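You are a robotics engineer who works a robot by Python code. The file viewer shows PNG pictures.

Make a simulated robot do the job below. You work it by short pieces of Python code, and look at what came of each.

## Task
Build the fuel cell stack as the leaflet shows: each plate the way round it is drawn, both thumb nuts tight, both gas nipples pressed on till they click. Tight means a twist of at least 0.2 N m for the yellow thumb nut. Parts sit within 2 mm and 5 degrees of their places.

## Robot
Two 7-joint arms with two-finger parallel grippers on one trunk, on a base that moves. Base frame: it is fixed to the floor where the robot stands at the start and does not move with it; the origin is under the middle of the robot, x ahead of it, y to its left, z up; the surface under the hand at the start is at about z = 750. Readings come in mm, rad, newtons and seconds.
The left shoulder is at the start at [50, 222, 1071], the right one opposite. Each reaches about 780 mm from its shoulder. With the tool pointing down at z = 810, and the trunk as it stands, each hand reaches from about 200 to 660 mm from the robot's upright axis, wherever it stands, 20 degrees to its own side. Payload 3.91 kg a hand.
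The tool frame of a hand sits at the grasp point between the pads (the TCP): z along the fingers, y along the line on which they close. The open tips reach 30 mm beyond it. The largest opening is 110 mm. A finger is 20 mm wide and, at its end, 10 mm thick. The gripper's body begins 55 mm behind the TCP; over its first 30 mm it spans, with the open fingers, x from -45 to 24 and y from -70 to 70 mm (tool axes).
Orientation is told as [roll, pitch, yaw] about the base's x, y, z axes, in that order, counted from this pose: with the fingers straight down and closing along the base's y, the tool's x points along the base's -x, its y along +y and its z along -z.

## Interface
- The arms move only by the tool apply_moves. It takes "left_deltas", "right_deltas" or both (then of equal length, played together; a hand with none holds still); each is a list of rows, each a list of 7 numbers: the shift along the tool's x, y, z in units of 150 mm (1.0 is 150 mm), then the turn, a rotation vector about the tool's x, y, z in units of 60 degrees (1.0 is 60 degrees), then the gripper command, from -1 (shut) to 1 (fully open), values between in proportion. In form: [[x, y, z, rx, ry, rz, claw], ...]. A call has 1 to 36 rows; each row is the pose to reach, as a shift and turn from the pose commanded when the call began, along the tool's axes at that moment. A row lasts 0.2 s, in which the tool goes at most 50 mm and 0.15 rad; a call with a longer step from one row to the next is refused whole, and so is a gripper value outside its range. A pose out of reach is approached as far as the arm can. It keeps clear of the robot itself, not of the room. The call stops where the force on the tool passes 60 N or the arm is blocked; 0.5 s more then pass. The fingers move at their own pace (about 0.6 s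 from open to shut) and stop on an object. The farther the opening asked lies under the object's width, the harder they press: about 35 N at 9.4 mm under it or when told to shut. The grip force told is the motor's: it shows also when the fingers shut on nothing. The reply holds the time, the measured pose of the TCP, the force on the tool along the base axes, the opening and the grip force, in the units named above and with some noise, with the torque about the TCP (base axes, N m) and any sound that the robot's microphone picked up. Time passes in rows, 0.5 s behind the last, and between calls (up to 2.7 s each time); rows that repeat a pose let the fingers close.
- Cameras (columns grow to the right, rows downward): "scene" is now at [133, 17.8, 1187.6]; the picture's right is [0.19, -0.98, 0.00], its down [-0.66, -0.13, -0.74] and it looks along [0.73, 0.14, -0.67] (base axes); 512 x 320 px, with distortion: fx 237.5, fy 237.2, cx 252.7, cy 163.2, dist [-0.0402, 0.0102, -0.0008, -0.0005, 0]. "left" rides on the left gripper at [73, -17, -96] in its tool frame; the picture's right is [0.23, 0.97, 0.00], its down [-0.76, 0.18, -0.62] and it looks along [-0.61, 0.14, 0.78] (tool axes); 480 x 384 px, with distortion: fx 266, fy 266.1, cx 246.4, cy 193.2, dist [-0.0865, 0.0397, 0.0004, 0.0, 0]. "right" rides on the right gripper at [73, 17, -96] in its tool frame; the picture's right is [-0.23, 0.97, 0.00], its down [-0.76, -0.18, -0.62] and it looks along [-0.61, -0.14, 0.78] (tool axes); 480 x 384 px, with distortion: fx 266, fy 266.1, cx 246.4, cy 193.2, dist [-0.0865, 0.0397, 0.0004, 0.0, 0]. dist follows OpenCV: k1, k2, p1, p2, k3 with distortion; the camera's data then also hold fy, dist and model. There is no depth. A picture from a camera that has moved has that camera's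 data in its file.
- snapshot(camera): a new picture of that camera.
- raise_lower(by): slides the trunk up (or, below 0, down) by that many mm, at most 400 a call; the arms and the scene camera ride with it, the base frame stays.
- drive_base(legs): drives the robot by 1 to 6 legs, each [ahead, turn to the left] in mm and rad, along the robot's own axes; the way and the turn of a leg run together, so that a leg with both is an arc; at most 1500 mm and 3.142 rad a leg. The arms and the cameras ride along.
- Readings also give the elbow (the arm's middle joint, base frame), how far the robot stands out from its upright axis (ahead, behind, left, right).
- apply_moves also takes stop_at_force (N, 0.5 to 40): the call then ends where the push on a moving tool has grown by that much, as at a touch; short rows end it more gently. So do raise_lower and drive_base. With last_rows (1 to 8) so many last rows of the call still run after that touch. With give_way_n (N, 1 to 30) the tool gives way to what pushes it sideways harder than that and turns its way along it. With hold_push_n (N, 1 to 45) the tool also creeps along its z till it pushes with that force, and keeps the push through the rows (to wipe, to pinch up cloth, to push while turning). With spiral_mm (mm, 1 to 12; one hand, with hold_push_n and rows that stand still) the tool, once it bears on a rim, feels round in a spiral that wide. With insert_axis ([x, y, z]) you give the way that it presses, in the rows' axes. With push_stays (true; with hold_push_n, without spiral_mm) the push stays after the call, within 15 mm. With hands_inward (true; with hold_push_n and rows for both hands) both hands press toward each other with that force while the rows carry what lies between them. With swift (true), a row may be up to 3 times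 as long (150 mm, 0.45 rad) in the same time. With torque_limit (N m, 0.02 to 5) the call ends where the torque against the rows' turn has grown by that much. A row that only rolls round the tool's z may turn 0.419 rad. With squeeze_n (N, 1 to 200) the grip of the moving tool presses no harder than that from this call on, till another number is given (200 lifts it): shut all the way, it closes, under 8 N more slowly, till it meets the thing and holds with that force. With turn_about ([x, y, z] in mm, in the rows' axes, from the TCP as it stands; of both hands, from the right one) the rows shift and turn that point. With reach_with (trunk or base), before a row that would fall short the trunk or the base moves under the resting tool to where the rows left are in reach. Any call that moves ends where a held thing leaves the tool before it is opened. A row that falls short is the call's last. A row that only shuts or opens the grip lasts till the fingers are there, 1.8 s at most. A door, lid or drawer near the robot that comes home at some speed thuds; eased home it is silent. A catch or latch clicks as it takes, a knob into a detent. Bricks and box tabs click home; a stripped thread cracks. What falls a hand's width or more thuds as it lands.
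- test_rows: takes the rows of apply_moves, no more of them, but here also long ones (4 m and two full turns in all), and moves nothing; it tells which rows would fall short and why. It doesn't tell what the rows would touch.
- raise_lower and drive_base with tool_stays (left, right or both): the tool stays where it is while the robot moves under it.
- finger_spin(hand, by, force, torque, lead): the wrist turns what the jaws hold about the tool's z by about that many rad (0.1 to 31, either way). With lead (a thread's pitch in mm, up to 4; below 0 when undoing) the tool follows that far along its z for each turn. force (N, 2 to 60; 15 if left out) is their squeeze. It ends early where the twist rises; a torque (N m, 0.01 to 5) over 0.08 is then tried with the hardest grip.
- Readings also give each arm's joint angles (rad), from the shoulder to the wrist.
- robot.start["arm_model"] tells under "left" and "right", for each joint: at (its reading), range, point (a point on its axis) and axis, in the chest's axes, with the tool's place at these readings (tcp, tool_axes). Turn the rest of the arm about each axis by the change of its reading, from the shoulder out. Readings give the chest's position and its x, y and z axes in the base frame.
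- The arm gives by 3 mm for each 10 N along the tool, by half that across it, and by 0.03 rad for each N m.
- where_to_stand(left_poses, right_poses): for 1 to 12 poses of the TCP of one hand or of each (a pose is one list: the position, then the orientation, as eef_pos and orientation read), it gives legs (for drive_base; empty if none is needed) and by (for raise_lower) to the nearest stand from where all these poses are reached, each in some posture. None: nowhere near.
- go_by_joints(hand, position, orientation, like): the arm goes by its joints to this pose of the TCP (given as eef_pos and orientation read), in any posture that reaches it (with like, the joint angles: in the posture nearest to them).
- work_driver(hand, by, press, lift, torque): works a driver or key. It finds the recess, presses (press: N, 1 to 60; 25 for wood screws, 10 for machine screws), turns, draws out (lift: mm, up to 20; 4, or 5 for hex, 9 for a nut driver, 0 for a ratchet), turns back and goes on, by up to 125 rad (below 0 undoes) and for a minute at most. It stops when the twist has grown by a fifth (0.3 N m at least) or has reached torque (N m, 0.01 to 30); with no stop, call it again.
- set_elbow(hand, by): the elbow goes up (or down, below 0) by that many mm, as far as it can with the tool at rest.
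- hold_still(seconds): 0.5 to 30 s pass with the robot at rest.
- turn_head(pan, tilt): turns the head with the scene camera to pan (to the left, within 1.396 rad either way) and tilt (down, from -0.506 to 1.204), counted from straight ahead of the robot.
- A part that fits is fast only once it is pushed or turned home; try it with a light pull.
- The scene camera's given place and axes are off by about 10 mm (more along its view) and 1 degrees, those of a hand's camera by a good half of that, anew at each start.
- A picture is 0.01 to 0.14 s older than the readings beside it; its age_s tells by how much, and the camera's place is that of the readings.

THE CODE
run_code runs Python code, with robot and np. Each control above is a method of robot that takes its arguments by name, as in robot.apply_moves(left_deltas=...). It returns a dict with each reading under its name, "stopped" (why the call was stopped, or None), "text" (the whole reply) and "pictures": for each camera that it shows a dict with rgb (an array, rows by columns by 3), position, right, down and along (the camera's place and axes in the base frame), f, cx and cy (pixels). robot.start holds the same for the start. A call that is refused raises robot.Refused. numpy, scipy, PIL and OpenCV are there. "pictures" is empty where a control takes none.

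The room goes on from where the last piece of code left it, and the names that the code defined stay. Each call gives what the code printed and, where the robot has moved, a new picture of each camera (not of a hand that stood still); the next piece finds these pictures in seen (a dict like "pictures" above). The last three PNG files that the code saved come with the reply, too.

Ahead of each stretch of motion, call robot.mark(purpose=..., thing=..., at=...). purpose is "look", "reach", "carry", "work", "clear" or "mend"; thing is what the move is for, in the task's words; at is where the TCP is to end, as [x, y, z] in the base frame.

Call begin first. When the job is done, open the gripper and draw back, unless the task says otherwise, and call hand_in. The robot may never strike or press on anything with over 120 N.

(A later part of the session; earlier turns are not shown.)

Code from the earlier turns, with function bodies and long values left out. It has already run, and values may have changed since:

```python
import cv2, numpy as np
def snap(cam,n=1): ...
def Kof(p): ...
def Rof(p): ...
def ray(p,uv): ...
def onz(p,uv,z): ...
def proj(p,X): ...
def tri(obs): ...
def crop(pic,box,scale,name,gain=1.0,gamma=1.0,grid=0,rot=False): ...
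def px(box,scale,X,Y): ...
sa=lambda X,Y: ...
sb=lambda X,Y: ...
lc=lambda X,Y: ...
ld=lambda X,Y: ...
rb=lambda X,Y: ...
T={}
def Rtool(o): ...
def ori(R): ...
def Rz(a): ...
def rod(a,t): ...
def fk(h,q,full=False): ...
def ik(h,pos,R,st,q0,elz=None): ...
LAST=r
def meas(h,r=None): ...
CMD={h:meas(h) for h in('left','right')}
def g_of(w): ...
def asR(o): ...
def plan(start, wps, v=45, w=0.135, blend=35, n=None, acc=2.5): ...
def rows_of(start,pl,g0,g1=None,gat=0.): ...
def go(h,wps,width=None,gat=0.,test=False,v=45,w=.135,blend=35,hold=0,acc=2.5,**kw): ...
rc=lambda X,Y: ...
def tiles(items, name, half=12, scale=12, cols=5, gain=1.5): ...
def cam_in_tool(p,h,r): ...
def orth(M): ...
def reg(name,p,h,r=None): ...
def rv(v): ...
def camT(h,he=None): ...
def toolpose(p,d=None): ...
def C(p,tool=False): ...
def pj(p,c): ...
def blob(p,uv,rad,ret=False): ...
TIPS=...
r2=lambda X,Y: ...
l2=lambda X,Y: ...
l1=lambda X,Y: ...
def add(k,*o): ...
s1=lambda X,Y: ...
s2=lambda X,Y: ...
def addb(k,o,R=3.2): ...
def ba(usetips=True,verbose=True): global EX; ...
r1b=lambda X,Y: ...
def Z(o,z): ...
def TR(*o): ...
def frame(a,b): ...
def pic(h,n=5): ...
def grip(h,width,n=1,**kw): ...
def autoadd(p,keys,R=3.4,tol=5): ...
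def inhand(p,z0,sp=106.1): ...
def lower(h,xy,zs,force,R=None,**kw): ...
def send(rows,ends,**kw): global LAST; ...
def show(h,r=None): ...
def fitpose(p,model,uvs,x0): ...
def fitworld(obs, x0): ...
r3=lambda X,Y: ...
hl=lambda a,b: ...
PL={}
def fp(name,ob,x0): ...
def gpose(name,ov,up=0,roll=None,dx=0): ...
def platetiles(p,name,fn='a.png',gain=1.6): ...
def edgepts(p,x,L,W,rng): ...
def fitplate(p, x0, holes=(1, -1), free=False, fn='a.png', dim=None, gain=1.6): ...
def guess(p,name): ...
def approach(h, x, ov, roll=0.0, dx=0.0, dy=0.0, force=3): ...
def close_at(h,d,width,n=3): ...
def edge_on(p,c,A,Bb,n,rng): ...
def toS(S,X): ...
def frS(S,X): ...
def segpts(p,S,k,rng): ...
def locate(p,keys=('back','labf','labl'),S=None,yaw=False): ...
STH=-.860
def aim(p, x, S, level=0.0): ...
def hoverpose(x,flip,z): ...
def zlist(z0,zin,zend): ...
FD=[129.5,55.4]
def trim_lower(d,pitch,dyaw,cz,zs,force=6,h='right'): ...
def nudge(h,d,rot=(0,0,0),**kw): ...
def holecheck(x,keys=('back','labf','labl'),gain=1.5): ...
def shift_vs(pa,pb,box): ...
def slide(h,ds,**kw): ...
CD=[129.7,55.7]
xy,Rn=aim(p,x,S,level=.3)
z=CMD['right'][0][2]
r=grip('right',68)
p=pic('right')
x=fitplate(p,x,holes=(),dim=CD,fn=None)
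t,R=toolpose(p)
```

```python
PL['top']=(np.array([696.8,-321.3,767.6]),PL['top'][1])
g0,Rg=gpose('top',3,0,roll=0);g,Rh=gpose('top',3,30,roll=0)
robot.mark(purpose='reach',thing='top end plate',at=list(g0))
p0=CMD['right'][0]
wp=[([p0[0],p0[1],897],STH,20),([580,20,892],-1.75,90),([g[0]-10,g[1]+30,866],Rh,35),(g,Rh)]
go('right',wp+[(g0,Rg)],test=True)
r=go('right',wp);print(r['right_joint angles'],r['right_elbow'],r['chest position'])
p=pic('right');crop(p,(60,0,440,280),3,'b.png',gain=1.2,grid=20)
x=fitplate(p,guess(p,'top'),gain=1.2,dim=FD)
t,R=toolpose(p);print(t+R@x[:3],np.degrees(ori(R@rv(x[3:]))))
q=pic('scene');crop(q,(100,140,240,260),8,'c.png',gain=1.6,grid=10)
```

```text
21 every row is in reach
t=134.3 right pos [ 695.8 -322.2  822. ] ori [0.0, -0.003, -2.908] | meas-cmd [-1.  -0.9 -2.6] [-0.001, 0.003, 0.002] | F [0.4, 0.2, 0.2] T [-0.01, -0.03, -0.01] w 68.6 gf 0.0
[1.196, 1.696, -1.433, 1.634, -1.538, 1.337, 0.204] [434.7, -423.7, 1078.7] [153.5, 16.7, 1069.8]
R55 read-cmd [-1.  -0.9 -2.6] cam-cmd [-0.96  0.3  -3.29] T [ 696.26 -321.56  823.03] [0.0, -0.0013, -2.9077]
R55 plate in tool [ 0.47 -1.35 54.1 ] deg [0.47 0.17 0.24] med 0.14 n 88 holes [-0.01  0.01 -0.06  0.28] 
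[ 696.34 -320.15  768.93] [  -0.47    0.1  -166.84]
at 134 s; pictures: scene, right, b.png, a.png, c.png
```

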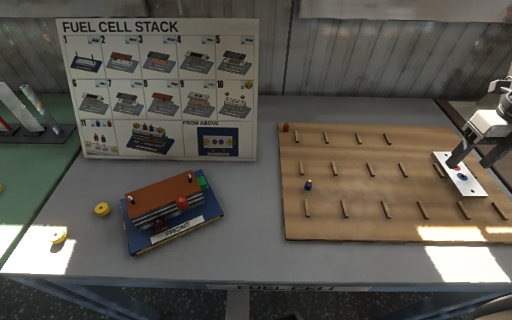

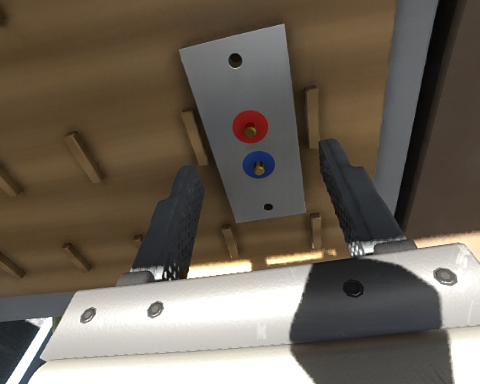

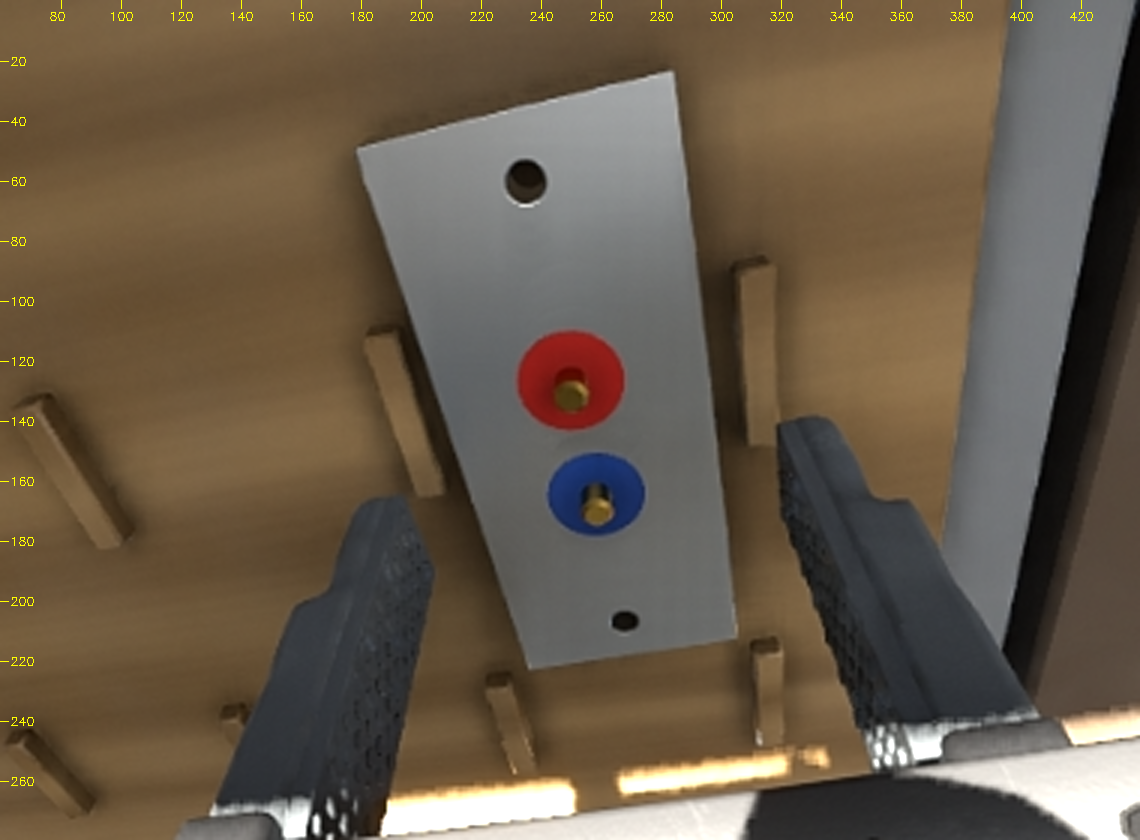

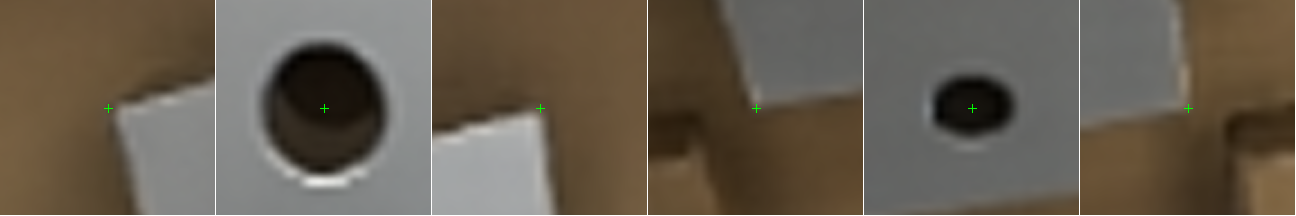

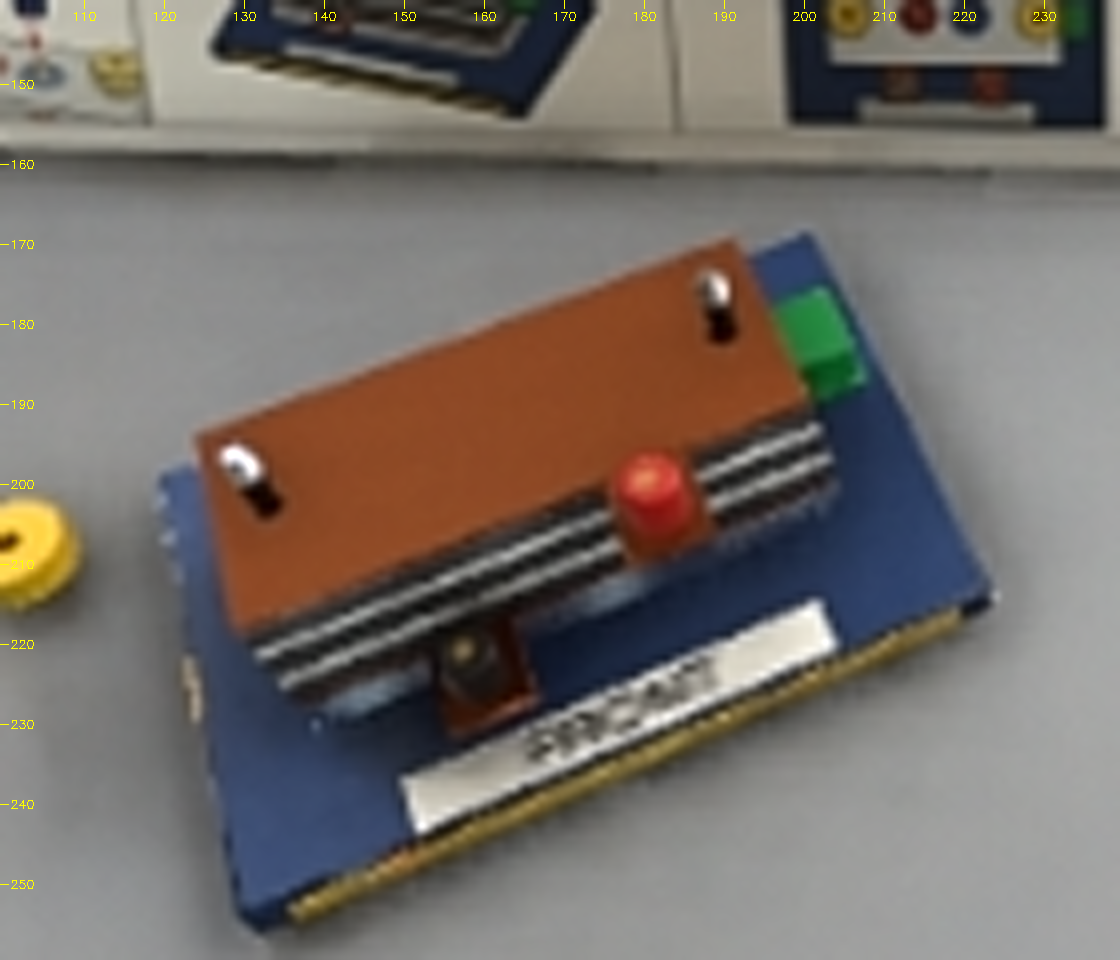

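```python
x55=x.copy();x[3]=0;x[4]=0
r=approach('right',x,3.0,roll=0,force=2.5)
p=pic('right');x=fitplate(p,[0,0,27,0,0,0],dim=FD,gain=1.2)
assert abs(x[2]-27)<1.3 and abs(x[1])<3
r=close_at('right',[0,.7*x[1],0 if (r['right_ft_force'][2]<1.2 and not r['stopped']) else -.4],45,2)
p=pic('right');x=fitplate(p,x*[1,0,1,1,1,1],dim=FD,fn='b.png',gain=1.2);xt=x.copy();PT=p
assert 53<r['right_width']<57 and np.abs(np.degrees(x[3:])).max()<2
hp,Rw=hoverpose(x*[1,1,1,0,0,1],False,877)
robot.mark(purpose='carry',thing='top end plate',at=[hp[0],hp[1],852])
p0,Ra=CMD['right']
wp=[(p0+[0,0,45],Ra,22),([590,0,893],-1.7,80),([hp[0]+10,hp[1]-22,902],Rw,22),(hp,Rw)]
r=go('right',wp,acc=3)
p=pic('right');x=fitplate(p,x,dim=FD,holes=(-1,),gain=1.2);crop(p,(100,0,400,280),3,'c.png',gain=1.3,grid=20)
print(shift_vs(PT,p,(215,120,290,225)))
S,dz=locate(p);xy,Rn=aim(p,xt,S,level=.3)
```

```text
t=136.1 right pos [ 696.8 -319.3  796.3] ori [0.0, -0.003, -2.908] | meas-cmd [-0.15  0.57 -1.2 ] [-0.001, 0.003, 0.006] | F [-0.6, -1.0, 1.5] T [0.03, 0.01, -0.02] w 68.5 gf 0.1
R56 read-cmd [-0.15  0.57 -1.2 ] cam-cmd [-0.08  1.31 -1.18] T [ 696.88 -319.41  796.84] [0.0002, -0.0024, -2.9098]
R56 plate in tool [-0.8   0.47 27.34] deg [0.33 0.2  0.25] med 0.15 n 88 holes [ 0.    0.01 -0.02  0.38] 
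t=136.9 right pos [ 697.1 -319.7  796.7] ori [-0.001, -0.001, -2.916] | meas-cmd [ 0.07  0.5  -1.2 ] [0.001, 0.001, -0.002] | F [-1.3, 1.7, 1.3] T [0.17, -0.04, 0.04] w 55.6 gf 34.6
R57 read-cmd [ 0.07  0.5  -1.2 ] cam-cmd [-1.    1.38 -1.68] T [ 696.85 -319.75  797.14] [-0.0005, -0.0005, -2.9163]
R57 plate in tool [-0.99  0.08 27.78] deg [ 0.2   0.03 -0.17] med 0.18 n 88 holes [-0.15  0.04  0.02  0.3 ] 
t=141.5 right pos [473.5 278.2 876.5] ori [-0.002, 0.003, -0.864] | meas-cmd [ 0.01 -1.2  -0.5 ] [0.001, 0.003, -0.001] | F [0.2, 0.2, -2.0] T [0.0, -0.02, 0.0] w 55.6 gf 35.2
R58 read-cmd [ 0.01 -1.2  -0.5 ] cam-cmd [ 0.12  1.31 -0.24] T [473.52 279.24 876.78] [-0.0026, 0.0013, -0.8646]
R58 plate in tool [-1.4  -0.02 28.04] deg [-0.22  0.16 -0.17] med 0.2 n 87 holes [-0.    0.13] 
[-0.34 -0.23]
R58 stack [473.11 279.32] -0.8595 dz 0.5 {'back': 23, 'labf': 12, 'labl': 4} med 0.07
shift [-1.14  0.76] turn [0.0013, -0.0037, 0.0017]
at 142 s; pictures: scene, right, b.png, a.png, c.png
```

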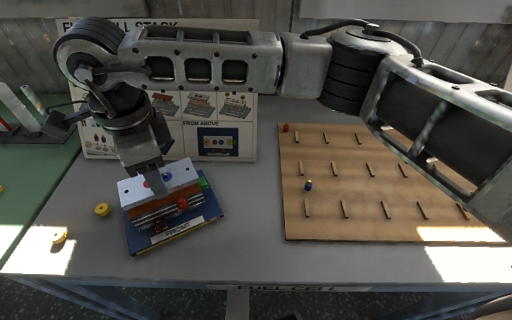

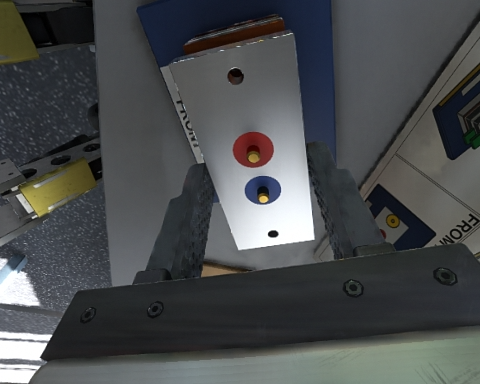

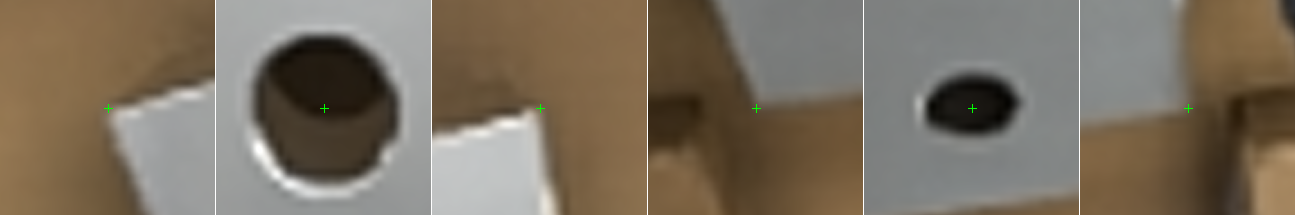

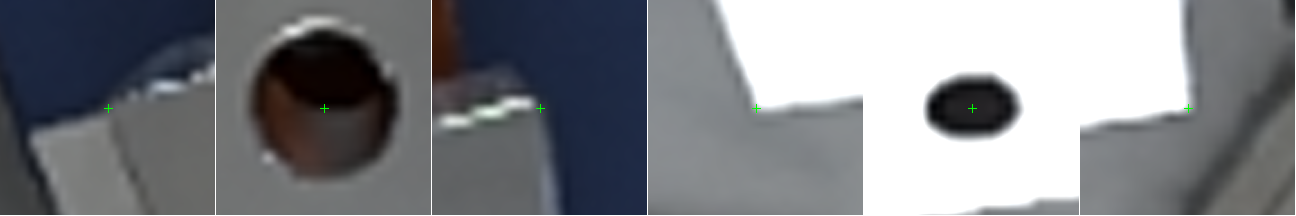

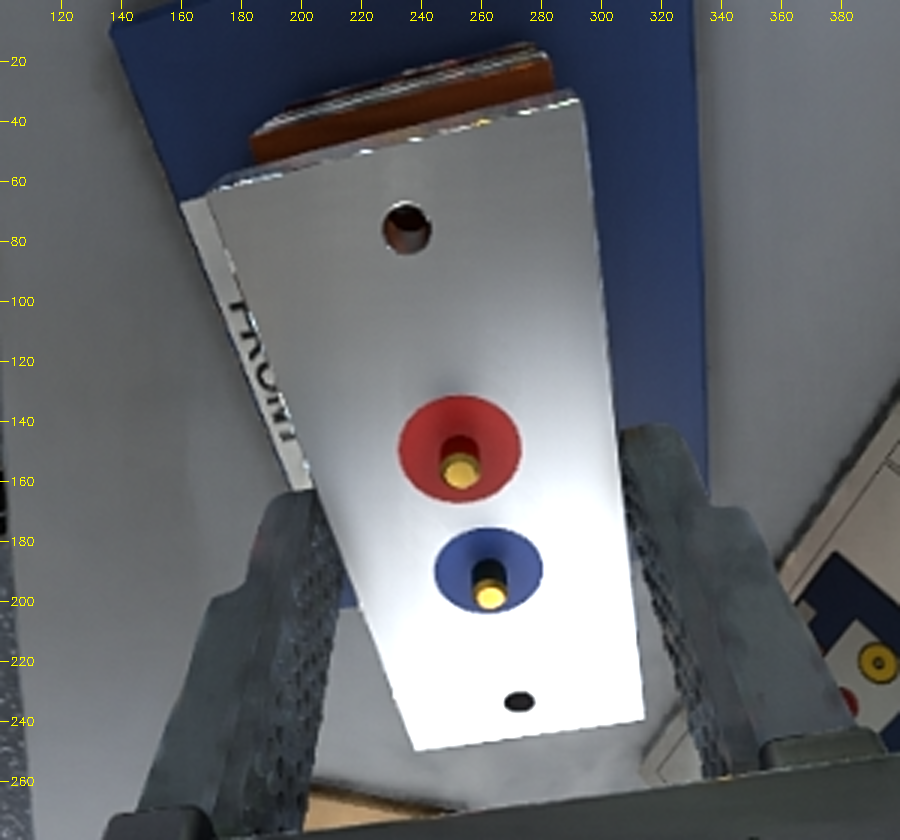

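```python
x=np.array([-1.05,.03,27.8,0,0,np.radians(-.22)]);xy,Rn=aim(p,x,S,level=.3)
r=lower('right',CMD['right'][0][:2]+[-.75,.85],[875.5,873.5,871,868.8],4,R=Rn)
p=holecheck(x,gain=1.8)
```

```text
shift [-1.11  0.86] turn [0.0007, -0.0028, 0.0008]
t=142.7 right pos [471.5 278.5 868.4] ori [-0.002, 0.005, -0.864] | meas-cmd [-1.24 -1.75 -0.4 ] [0.002, 0.008, -0.002] | F [-0.2, -0.3, -2.7] T [0.03, 0.02, -0.02] w 55.6 gf 35.2
R59 read-cmd [-1.24 -1.75 -0.4 ] cam-cmd [ 0.74  0.54 -1.67] T [472.46 279.75 868.33] [-0.0026, 0.0021, -0.8644]
R59 stack [473.62 278.74] -0.8596 dz 0.79 {'back': 23, 'labf': 12, 'labl': 4} med 0.11
shift [ 0.46 -0.23] turn [0.0001, -0.0033, 0.0005]
near [438.51 319.15 840.64]
far [507.63 238.78 840.41]
at 143 s; pictures: scene, right, b.png
```

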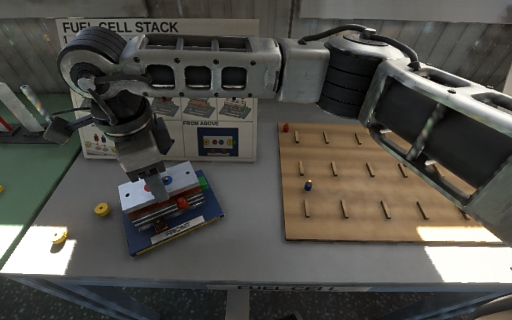

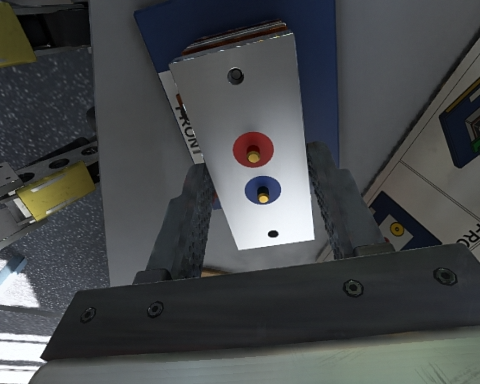

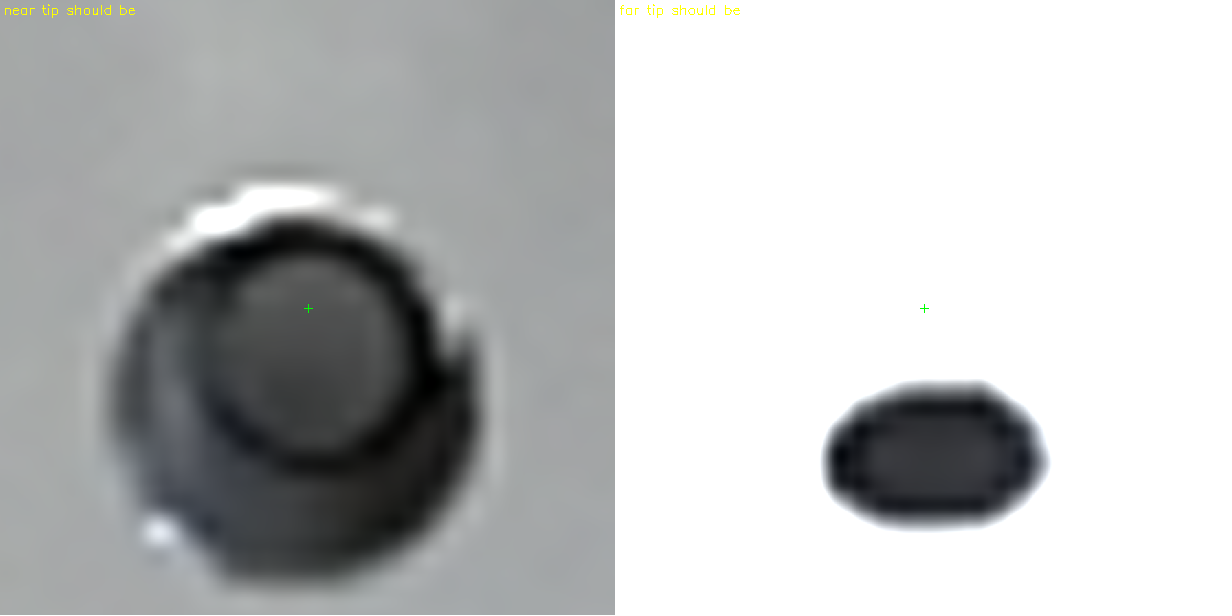

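```python
z=CMD['right'][0][2]
r=trim_lower([-.7,0,0],0,0,34,[z-.6,z-1.6,z-2.8,z-4.2,z-6,z-8.5,z-11.5,z-14,z-15.8,z-17.3,z-18.6],force=5)
assert r['right_eef_pos'][2]<855
robot.mark(purpose='clear',thing='top end plate',at=[474,279,900])
r=grip('right',68);CMD['right']=meas('right')
p=pic('right');x=fitplate(p,x,holes=(),dim=FD,fn=None);t,R=toolpose(p);print('placed',t+R@x[:3],np.degrees(ori(R@rv(x[3:]))))
S,dz=locate(p)
crop(p,(100,0,400,280),4,'c.png',gain=1.2,grid=20)
```

```text
t=144.3 right pos [472.7 280.9 865.5] ori [-0.002, 0.003, -0.864] | meas-cmd [0. 0. 0.] [0.0, 0.006, -0.002] | F [0.0, 0.2, -2.5] T [0.03, 0.0, 0.01] w 55.6 gf 35.1
    ["stopped in row 6 (right hand): the force on the tool changed by as much as was asked; the commanded pose now lies on the row's line, as far along as the tool got"]
Traceback (most recent call last):
  File "code80", line 4, in <module>
    assert r['right_eef_pos'][2]<855
           ^^^^^^^^^^^^^^^^^^^^^^^^^
AssertionError
at 144 s; pictures: scene
```

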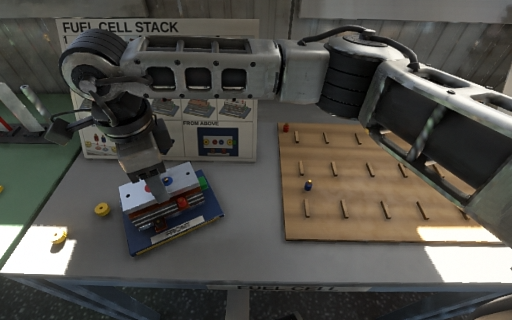

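```python
p=holecheck(x,gain=1.5);print(shift_vs(R59,p,(215,120,290,225)),shift_vs(R59,p,(225,235,325,255)))
```

```text
R60 read-cmd [0. 0. 0.] cam-cmd [ 0.33  0.18 -0.27] T [472.77 280.94 865.45] [-0.0012, 0.001, -0.864]
R60 stack [474.05 279.81] -0.8595 dz 0.24 {'back': 23, 'labf': 12, 'labl': 4} med 0.09
shift [ 0.58 -0.35] turn [0.0, -0.0016, 0.0002]
near [438.86 320.33 837.7 ]
far [508.   239.98 837.59]
[-0.01  0.02] [0.09 0.09]
at 144 s; pictures: b.png
```

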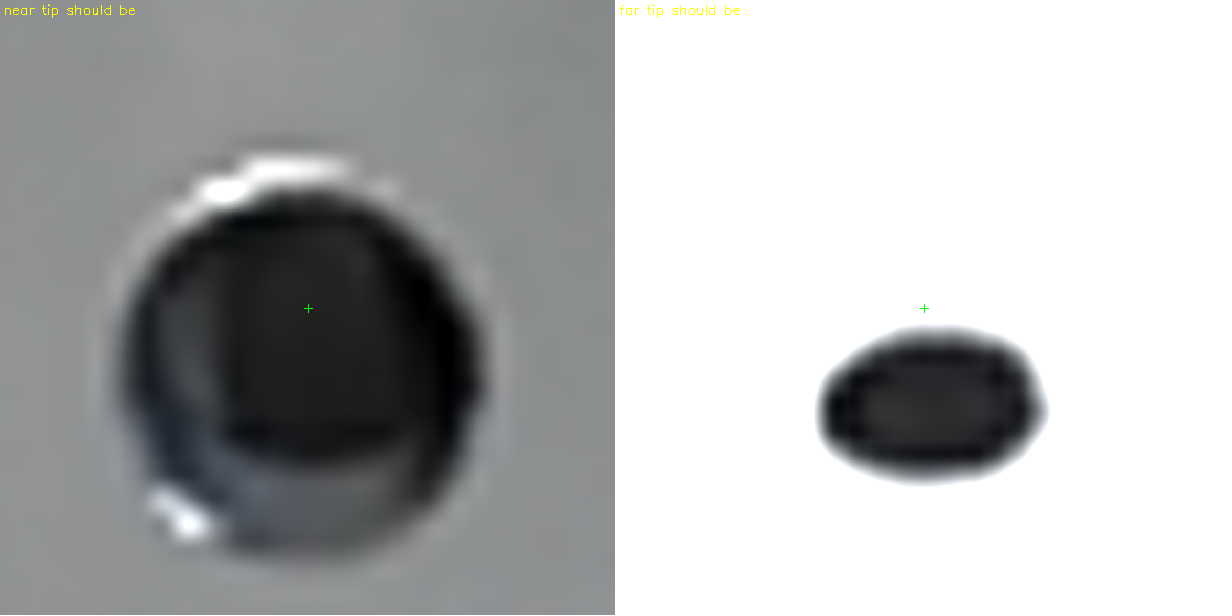

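```python
u=np.array([-.98,.18,0]);z0=LAST['right_eef_pos'][2]
r=slide('right',[u*s+[0,0,zz] for s,zz in[(.4,.7),(.8,1.2),(1.15,1.5),(1.45,1.7)]])
p=holecheck(x,gain=1.5)
```

```text
t=145.3 right pos [474.2 279.3 863.3] ori [-0.002, 0.005, -0.864] | meas-cmd [ 0.37 -0.69 -0.5 ] [0.002, 0.008, -0.002] | F [-1.0, 1.2, -2.4] T [0.02, 0.0, -0.03] w 55.6 gf 35.1
R61 read-cmd [ 0.37 -0.69 -0.5 ] cam-cmd [ 0.34  0.07 -1.13] T [474.03 279.76 863.4 ] [-0.0013, 0.0032, -0.8648]
R61 stack [474.23 279.51] -0.8597 dz 0.25 {'back': 23, 'labf': 12, 'labl': 4} med 0.11
shift [-0.5   0.52] turn [-0.0016, -0.0031, 0.0009]
near [440.1  319.23 835.77]
far [509.18 238.83 835.43]
at 145 s; pictures: scene, b.png
```

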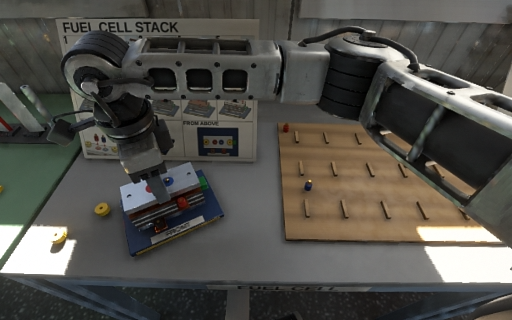

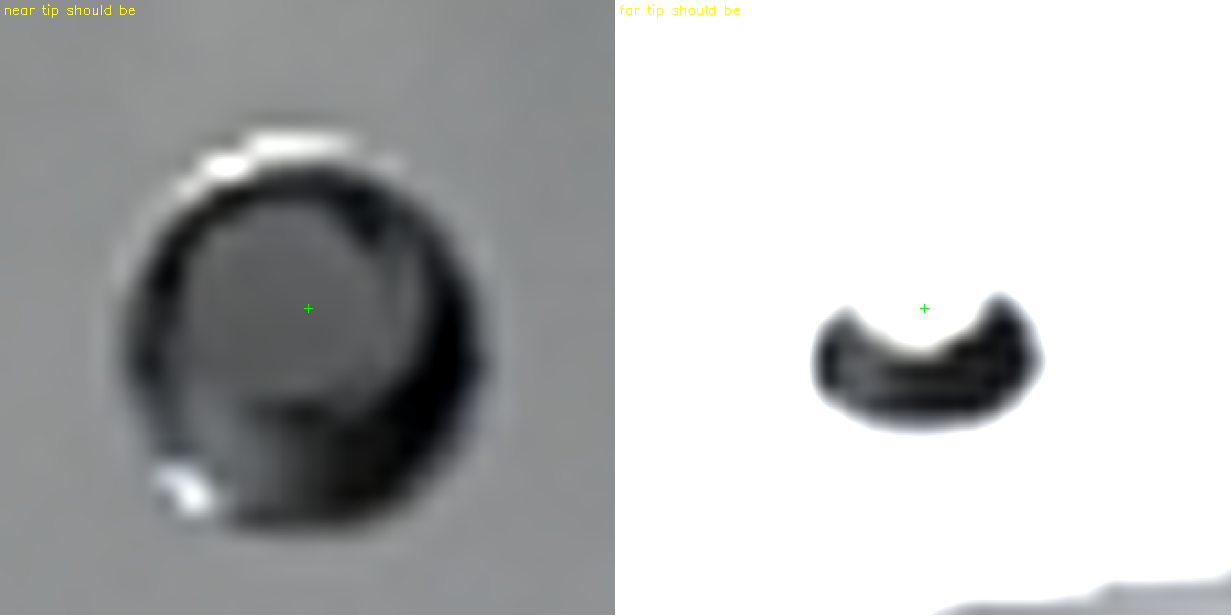

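```python
z=CMD['right'][0][2]
r=trim_lower([.5,-.3,0],0,0,34,[z-1.5,z-4,z-7,z-9.3,z-11,z-12.5,z-13.8],force=5)
assert r['right_eef_pos'][2]<855
robot.mark(purpose='clear',thing='top end plate',at=[474,279,900])
r=grip('right',68);CMD['right']=meas('right')
p=pic('right');x=fitplate(p,x,holes=(),dim=FD,fn=None);t,R=toolpose(p);print('placed',t+R@x[:3],np.degrees(ori(R@rv(x[3:]))))
S,dz=locate(p)
crop(p,(100,0,400,280),4,'c.png',gain=1.2,grid=20)
```

```text
t=147.3 right pos [474.  278.2 852.2] ori [-0.002, 0.003, -0.864] | meas-cmd [0. 0. 0.] [0.0, 0.006, -0.002] | F [0.1, 0.0, -2.4] T [0.02, 0.03, 0.03] w 55.6 gf 35.6
    ["stopped in row 7 (right hand): the force on the tool changed by as much as was asked; the commanded pose now lies on the row's line, as far along as the tool got"]
t=147.8 right pos [474.  278.3 852.3] ori [-0.002, 0.005, -0.864] | meas-cmd [0.  0.1 0.1] [0.002, 0.008, -0.002] | F [-0.1, -0.3, 0.3] T [0.01, -0.01, 0.0] w 68.6 gf 0.0
R62 read-cmd [0. 0. 0.] cam-cmd [1.1  2.67 0.39] T [474.22 278.83 852.38] [-0.0027, 0.0034, -0.8654]
R62 plate in tool [-1.23 -0.1  28.01] deg [-0.34  0.09 -0.2 ] med 0.21 n 88 holes [] 
placed [474.82 277.85 824.37] [  0.19   0.29 -49.38]
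R62 stack [474.28 278.41] -0.8596 dz -0.0 {'back': 23, 'labf': 12, 'labl': 4} med 0.12
at 148 s; pictures: scene, right, c.png
```

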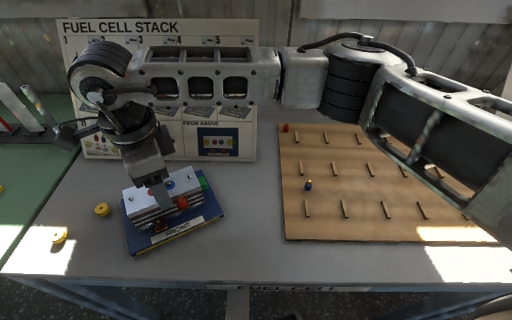

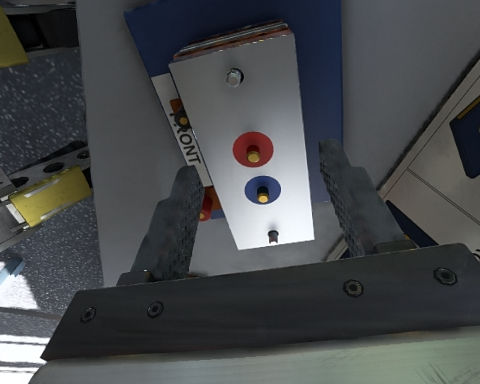

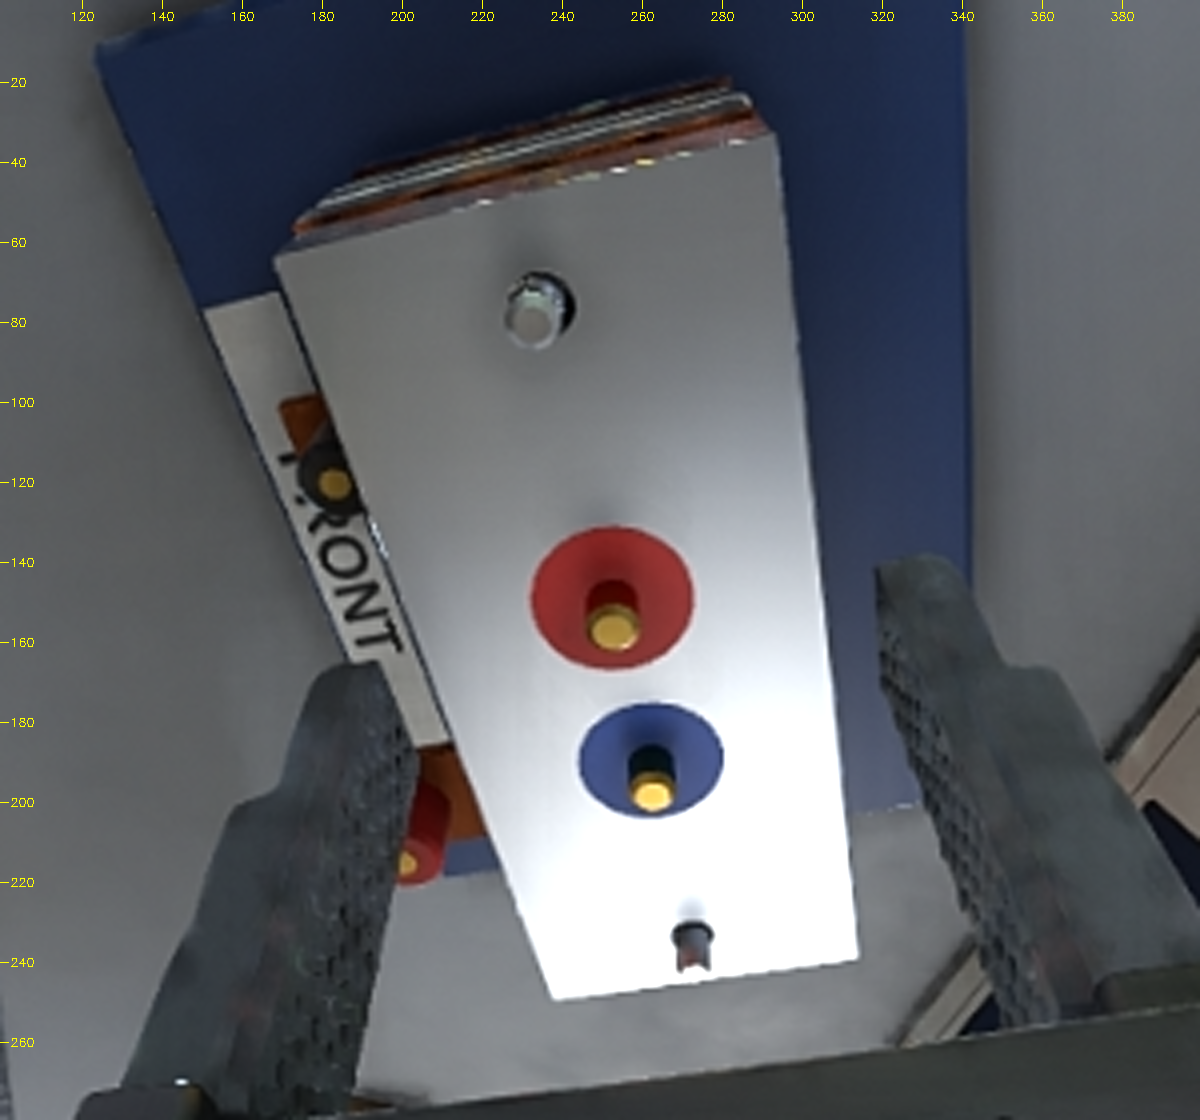

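```python
c=C(R62);S62=S.copy()
for n,a,b in(('red',(612,597),(613,631)),('blue',(651,759),(654,795))):
    u_,cs=blob(R62,px((100,0),4,*a),18,True);W=onz(c,cs,824.6);d=W.mean(0)
    A=np.c_[2*W[:,:2],np.ones(len(W))];sol=np.linalg.lstsq(A,(W[:,:2]**2).sum(1),rcond=None)[0];d=np.r_[sol[:2],824.6]
    print(n,toS(S,d),np.sqrt(sol[2]+sol[:2]@sol[:2]),[toS(S,onz(c,px((100,0),4,*b),z))[0] for z in(831,833,835)])
print('rod',toS(S,onz(c,px((100,0),4,530,327),833)))
robot.mark(purpose='clear',thing='top end plate',at=[584,13,850])
p0=CMD['right'][0]
r=go('right',[([p0[0],p0[1],900],STH,20),([575,35,890],-.3,35),([583.5,13,850],-.3)],width=34,gat=.45)
p=pic('right');crop(p,(100,0,400,280),3,'a.png',gain=1.4,grid=20)
robot.mark(purpose='reach',thing='first thumb nut',at=[437,412,783])
wp=[([425,422,880],STH,35),([437.2,412,828],STH)]
go('left',wp,test=True)
r=go('left',wp,width=42);print(r['left_joint angles'],r['left_elbow'])
p=pic('left');crop(p,(60,0,420,280),3,'b.png',gain=1.4,grid=20)
q=pic('scene');crop(q,(100,140,240,260),8,'c.png',gain=1.5,grid=10)
```

```text
red [[-13.54   0.01 824.6 ]] 10.789720786527047 [array([-12.66,  -0.03, 831.  ]), array([-13.84,   0.2 , 833.  ]), array([-15.01,   0.44, 835.  ])]
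blue [[ 14.46  -0.   824.6 ]] 10.761227646860906 [array([ 15.51,   0.08, 831.  ]), array([ 13.86,   0.31, 833.  ]), array([ 12.21,   0.55, 835.  ])]
rod [[-52.5  -0.6 833. ]]
t=150.5 right pos [584.4  13.1 851.6] ori [-0.001, -0.004, -0.302] | meas-cmd [0.9 0.1 1.6] [-0.002, -0.004, -0.002] | F [0.2, 0.3, 0.0] T [-0.02, 0.01, 0.0] w 34.3 gf 0.1
R63 read-cmd [0.9 0.1 1.6] cam-cmd [-0.2   2.37 -0.02] T [583.77  13.51 850.56] [-0.0002, -0.0037, -0.3009]
13 every row is in reach
t=153.5 left pos [436.6 413.5 828.7] ori [0.002, 0.003, -0.858] | meas-cmd [-0.6  1.5  0.7] [0.004, 0.0, 0.002] | F [0.9, 0.1, -0.1] T [0.01, -0.02, -0.02] w 42.0 gf 0.0
[1.494, 0.857, -1.642, 1.812, 1.487, -1.459, -0.4] [171.3, 522.4, 1054.7]
L5 read-cmd [-0.6  1.5  0.7] cam-cmd [-1.53  1.99  1.08] T [436.68 412.92 828.46] [0.0011, 0.0025, -0.8583]
at 154 s; pictures: scene, right, left, a.png, b.png, c.png
```

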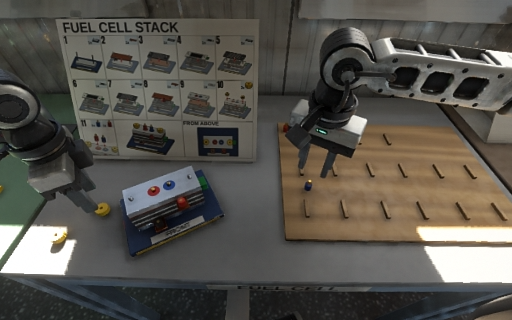

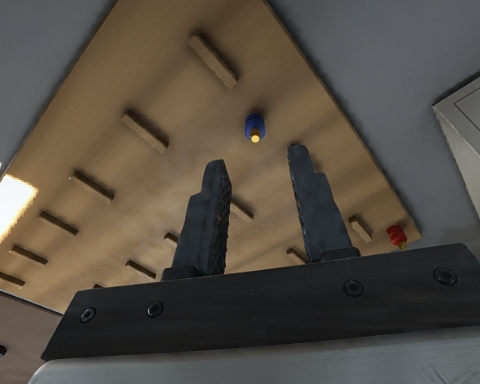

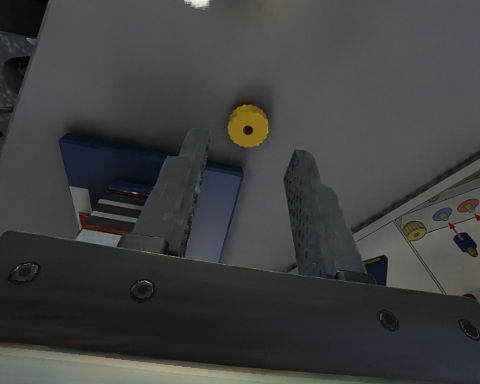

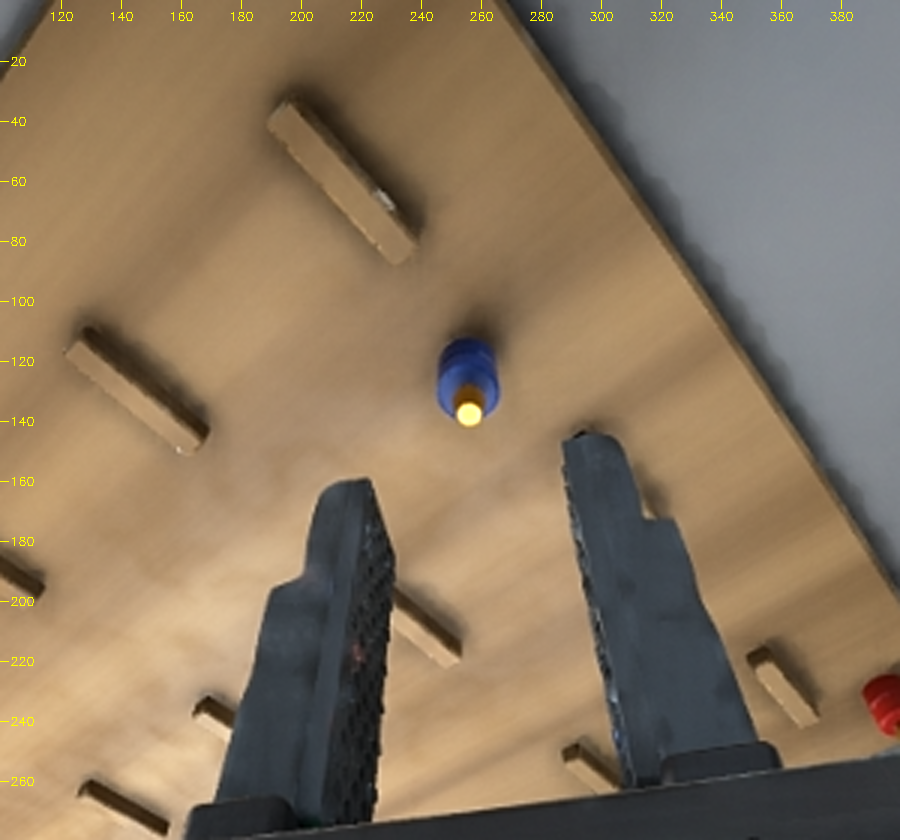

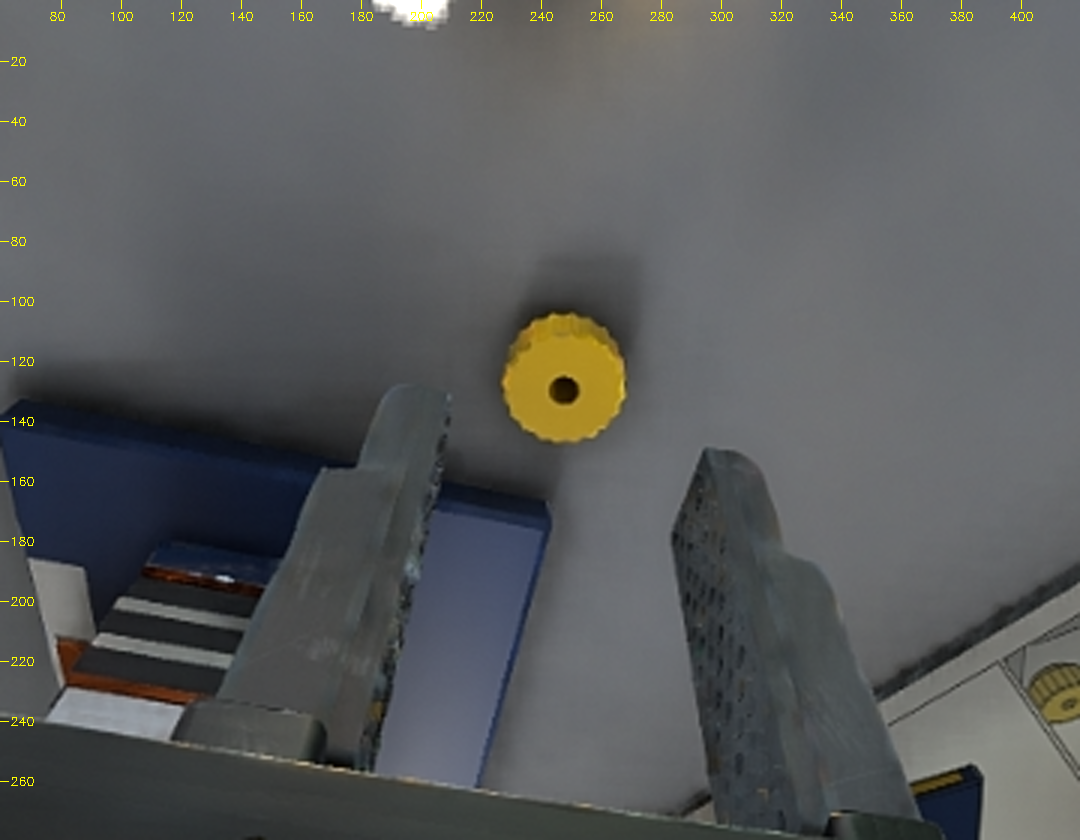

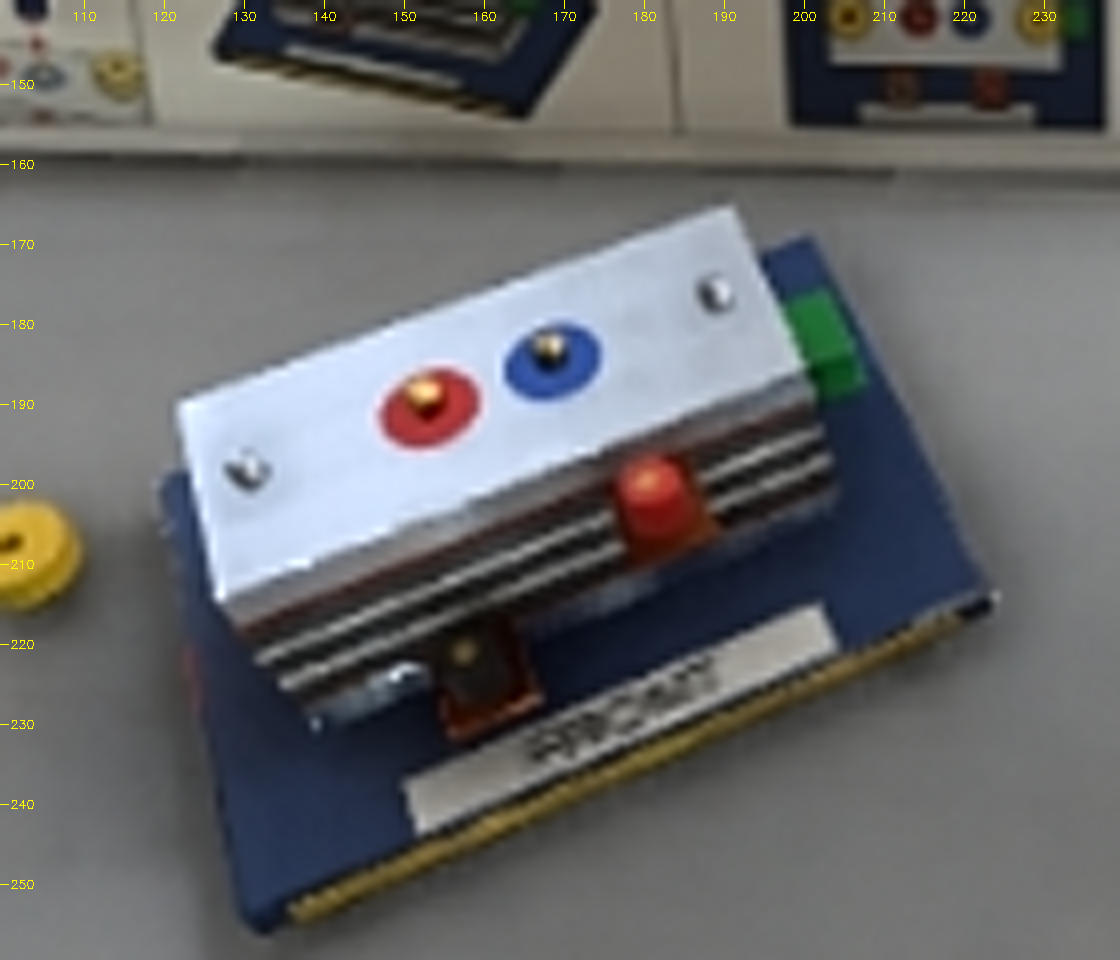

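```python
p=L5;autoadd(p,['nut1'],R=3)
TIPS['left']+=[(1,21,px((60,0),3,706,448)),(-1,21,px((60,0),3,671,537)),(1,-21,px((60,0),3,451,392))]
ba(True,0);print(T['nut1'],T['nut2'],T['lab4'],L5['d'])
ct=C(p,True);t,R=toolpose(p);zn=(R.T@(T['nut1']-t))[2]
u_,cs=blob(p,proj(C(p),T['nut1']),4.7,True);N=onz(ct,u_,zn);W=onz(ct,cs,zn);print(N,'hole dia',2*np.linalg.norm(W-N,axis=1).mean())
print([onz(ct,px((60,0),3,*a),zn)-N for a in[(503,383),(626,392),(560,441)]],[onz(ct,px((60,0),3,568,314),zn+hh)-N for hh in(10,12,14)])
for sx,y,uv in TIPS['left']:print(sx,y,onz(ct,uv,30),onz(ct,uv,31.3))
crop(p,(215,90,285,160),12,'a.png',gain=1.2)
```

```text
nut1 [-0.51  1.07]
right [ 9.71 -3.78 -1.3 ] [ 0.65 -0.16 -0.65] sd [0.43 0.29 0.81] [0.08 0.1  0.08]
left [-2.87  0.78  6.87] [ 0.45 -0.64  0.14] sd [0.47 0.34 0.84] [0.09 0.11 0.09]
scene [-8.52  2.55 -1.02] [-0.09  0.42  0.1 ] sd [1.5 1.5 1.2] [0.14 0.14 0.12]
EX [  9.71  30.09   0.65 106.01] [0.13 0.68 0.2  0.21]
tips [np.float64(0.72), np.float64(0.29)]
[437.13 411.81 764.11] [366.67 459.49 764.07] [393.37 275.71 762.79] [-0.16  0.22 -0.12  0.    0.   -0.  ]
[-1.6  -0.5  64.23] hole dia 6.036743017497453
[array([ -1.27, -12.78,   0.  ]), array([ 2.62, 12.56,  0.  ]), array([-11.85,   1.78,   0.  ])] [array([12.45, -2.21, 10.  ]), array([11.72, -2.04, 12.  ]), array([11.  , -1.88, 14.  ])]
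1 -55 [  9.8  -55.59  30.  ] [  9.14 -56.02  31.3 ]
-1 -55 [-10.02 -55.75  30.  ] [-10.89 -56.18  31.3 ]
1 55 [ 9.72 55.52 30.  ] [ 9.06 56.31 31.3 ]
-1 55 [-9.36 55.55 30.  ] [-10.23  56.33  31.3 ]
1 21 [ 9.68 21.79 30.  ] [ 9.02 22.2  31.3 ]
-1 21 [-9.52 21.73 30.  ] [-10.39  22.14  31.3 ]
1 -21 [  9.97 -21.89  30.  ] [  9.31 -21.95  31.3 ]
at 154 s; pictures: a.png
```

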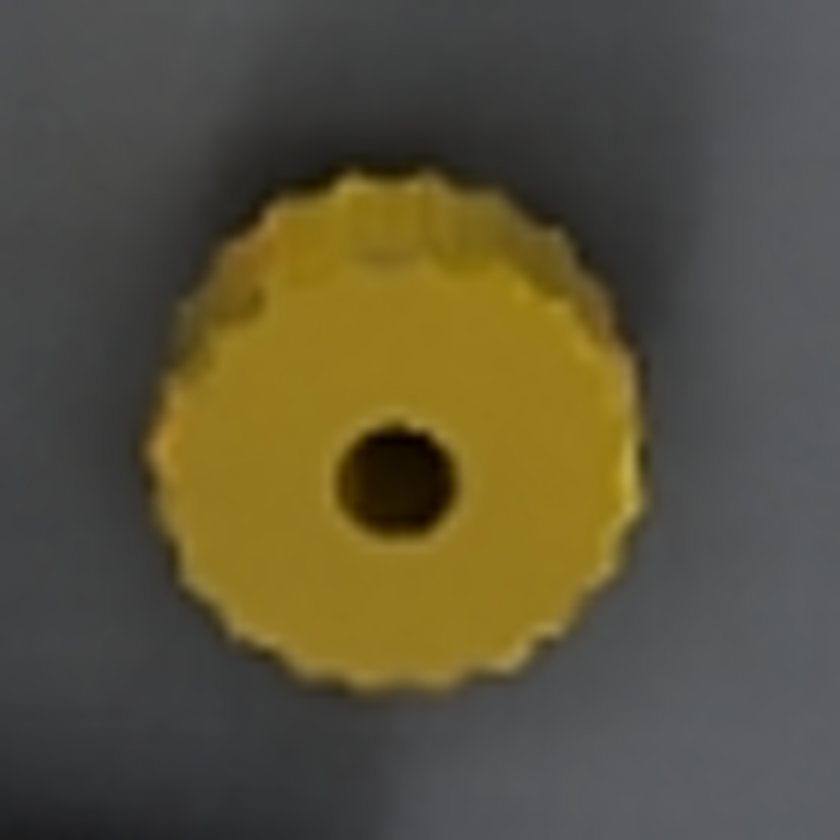

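```python
p0,Ra=CMD['left'];tg=p0+Ra@(N-[0,0,20.5])
r=go('left',[(tg+[0,0,18],Ra,8),(tg,Ra)],v=14)
p=pic('left');ct=C(p,True)
def nutin(p,z):
    ct=C(p,True);u_,cs=blob(p,proj(ct,[0,0,z]),6.1,True);N=onz(ct,u_,z);W=onz(ct,cs,z);print('nut in tool',N,'hole dia',round(2*np.linalg.norm(W-N,axis=1).mean(),2),u_);return N
zn=p['T'][0][2]-764.1;N=nutin(p,zn);crop(p,(170,100,340,220),6,'a.png',gain=1.3,grid=10)
```

```text
t=155.1 left pos [437.6 411.7 786. ] ori [0.002, 0.003, -0.858] | meas-cmd [-0.26  1.24  1.73] [0.004, 0.0, 0.002] | F [0.2, -0.3, 0.1] T [-0.01, 0.01, -0.04] w 42.0 gf 0.0
L6 read-cmd [-0.26  1.24  1.73] cam-cmd [-1.17  1.72  0.9 ] T [437.54 411.24 785.06] [0.0013, 0.0026, -0.8574]
nut in tool [ 0.61  0.3  20.96] hole dia 6.21 [249.69 164.82]
at 155 s; pictures: scene, left, a.png
```

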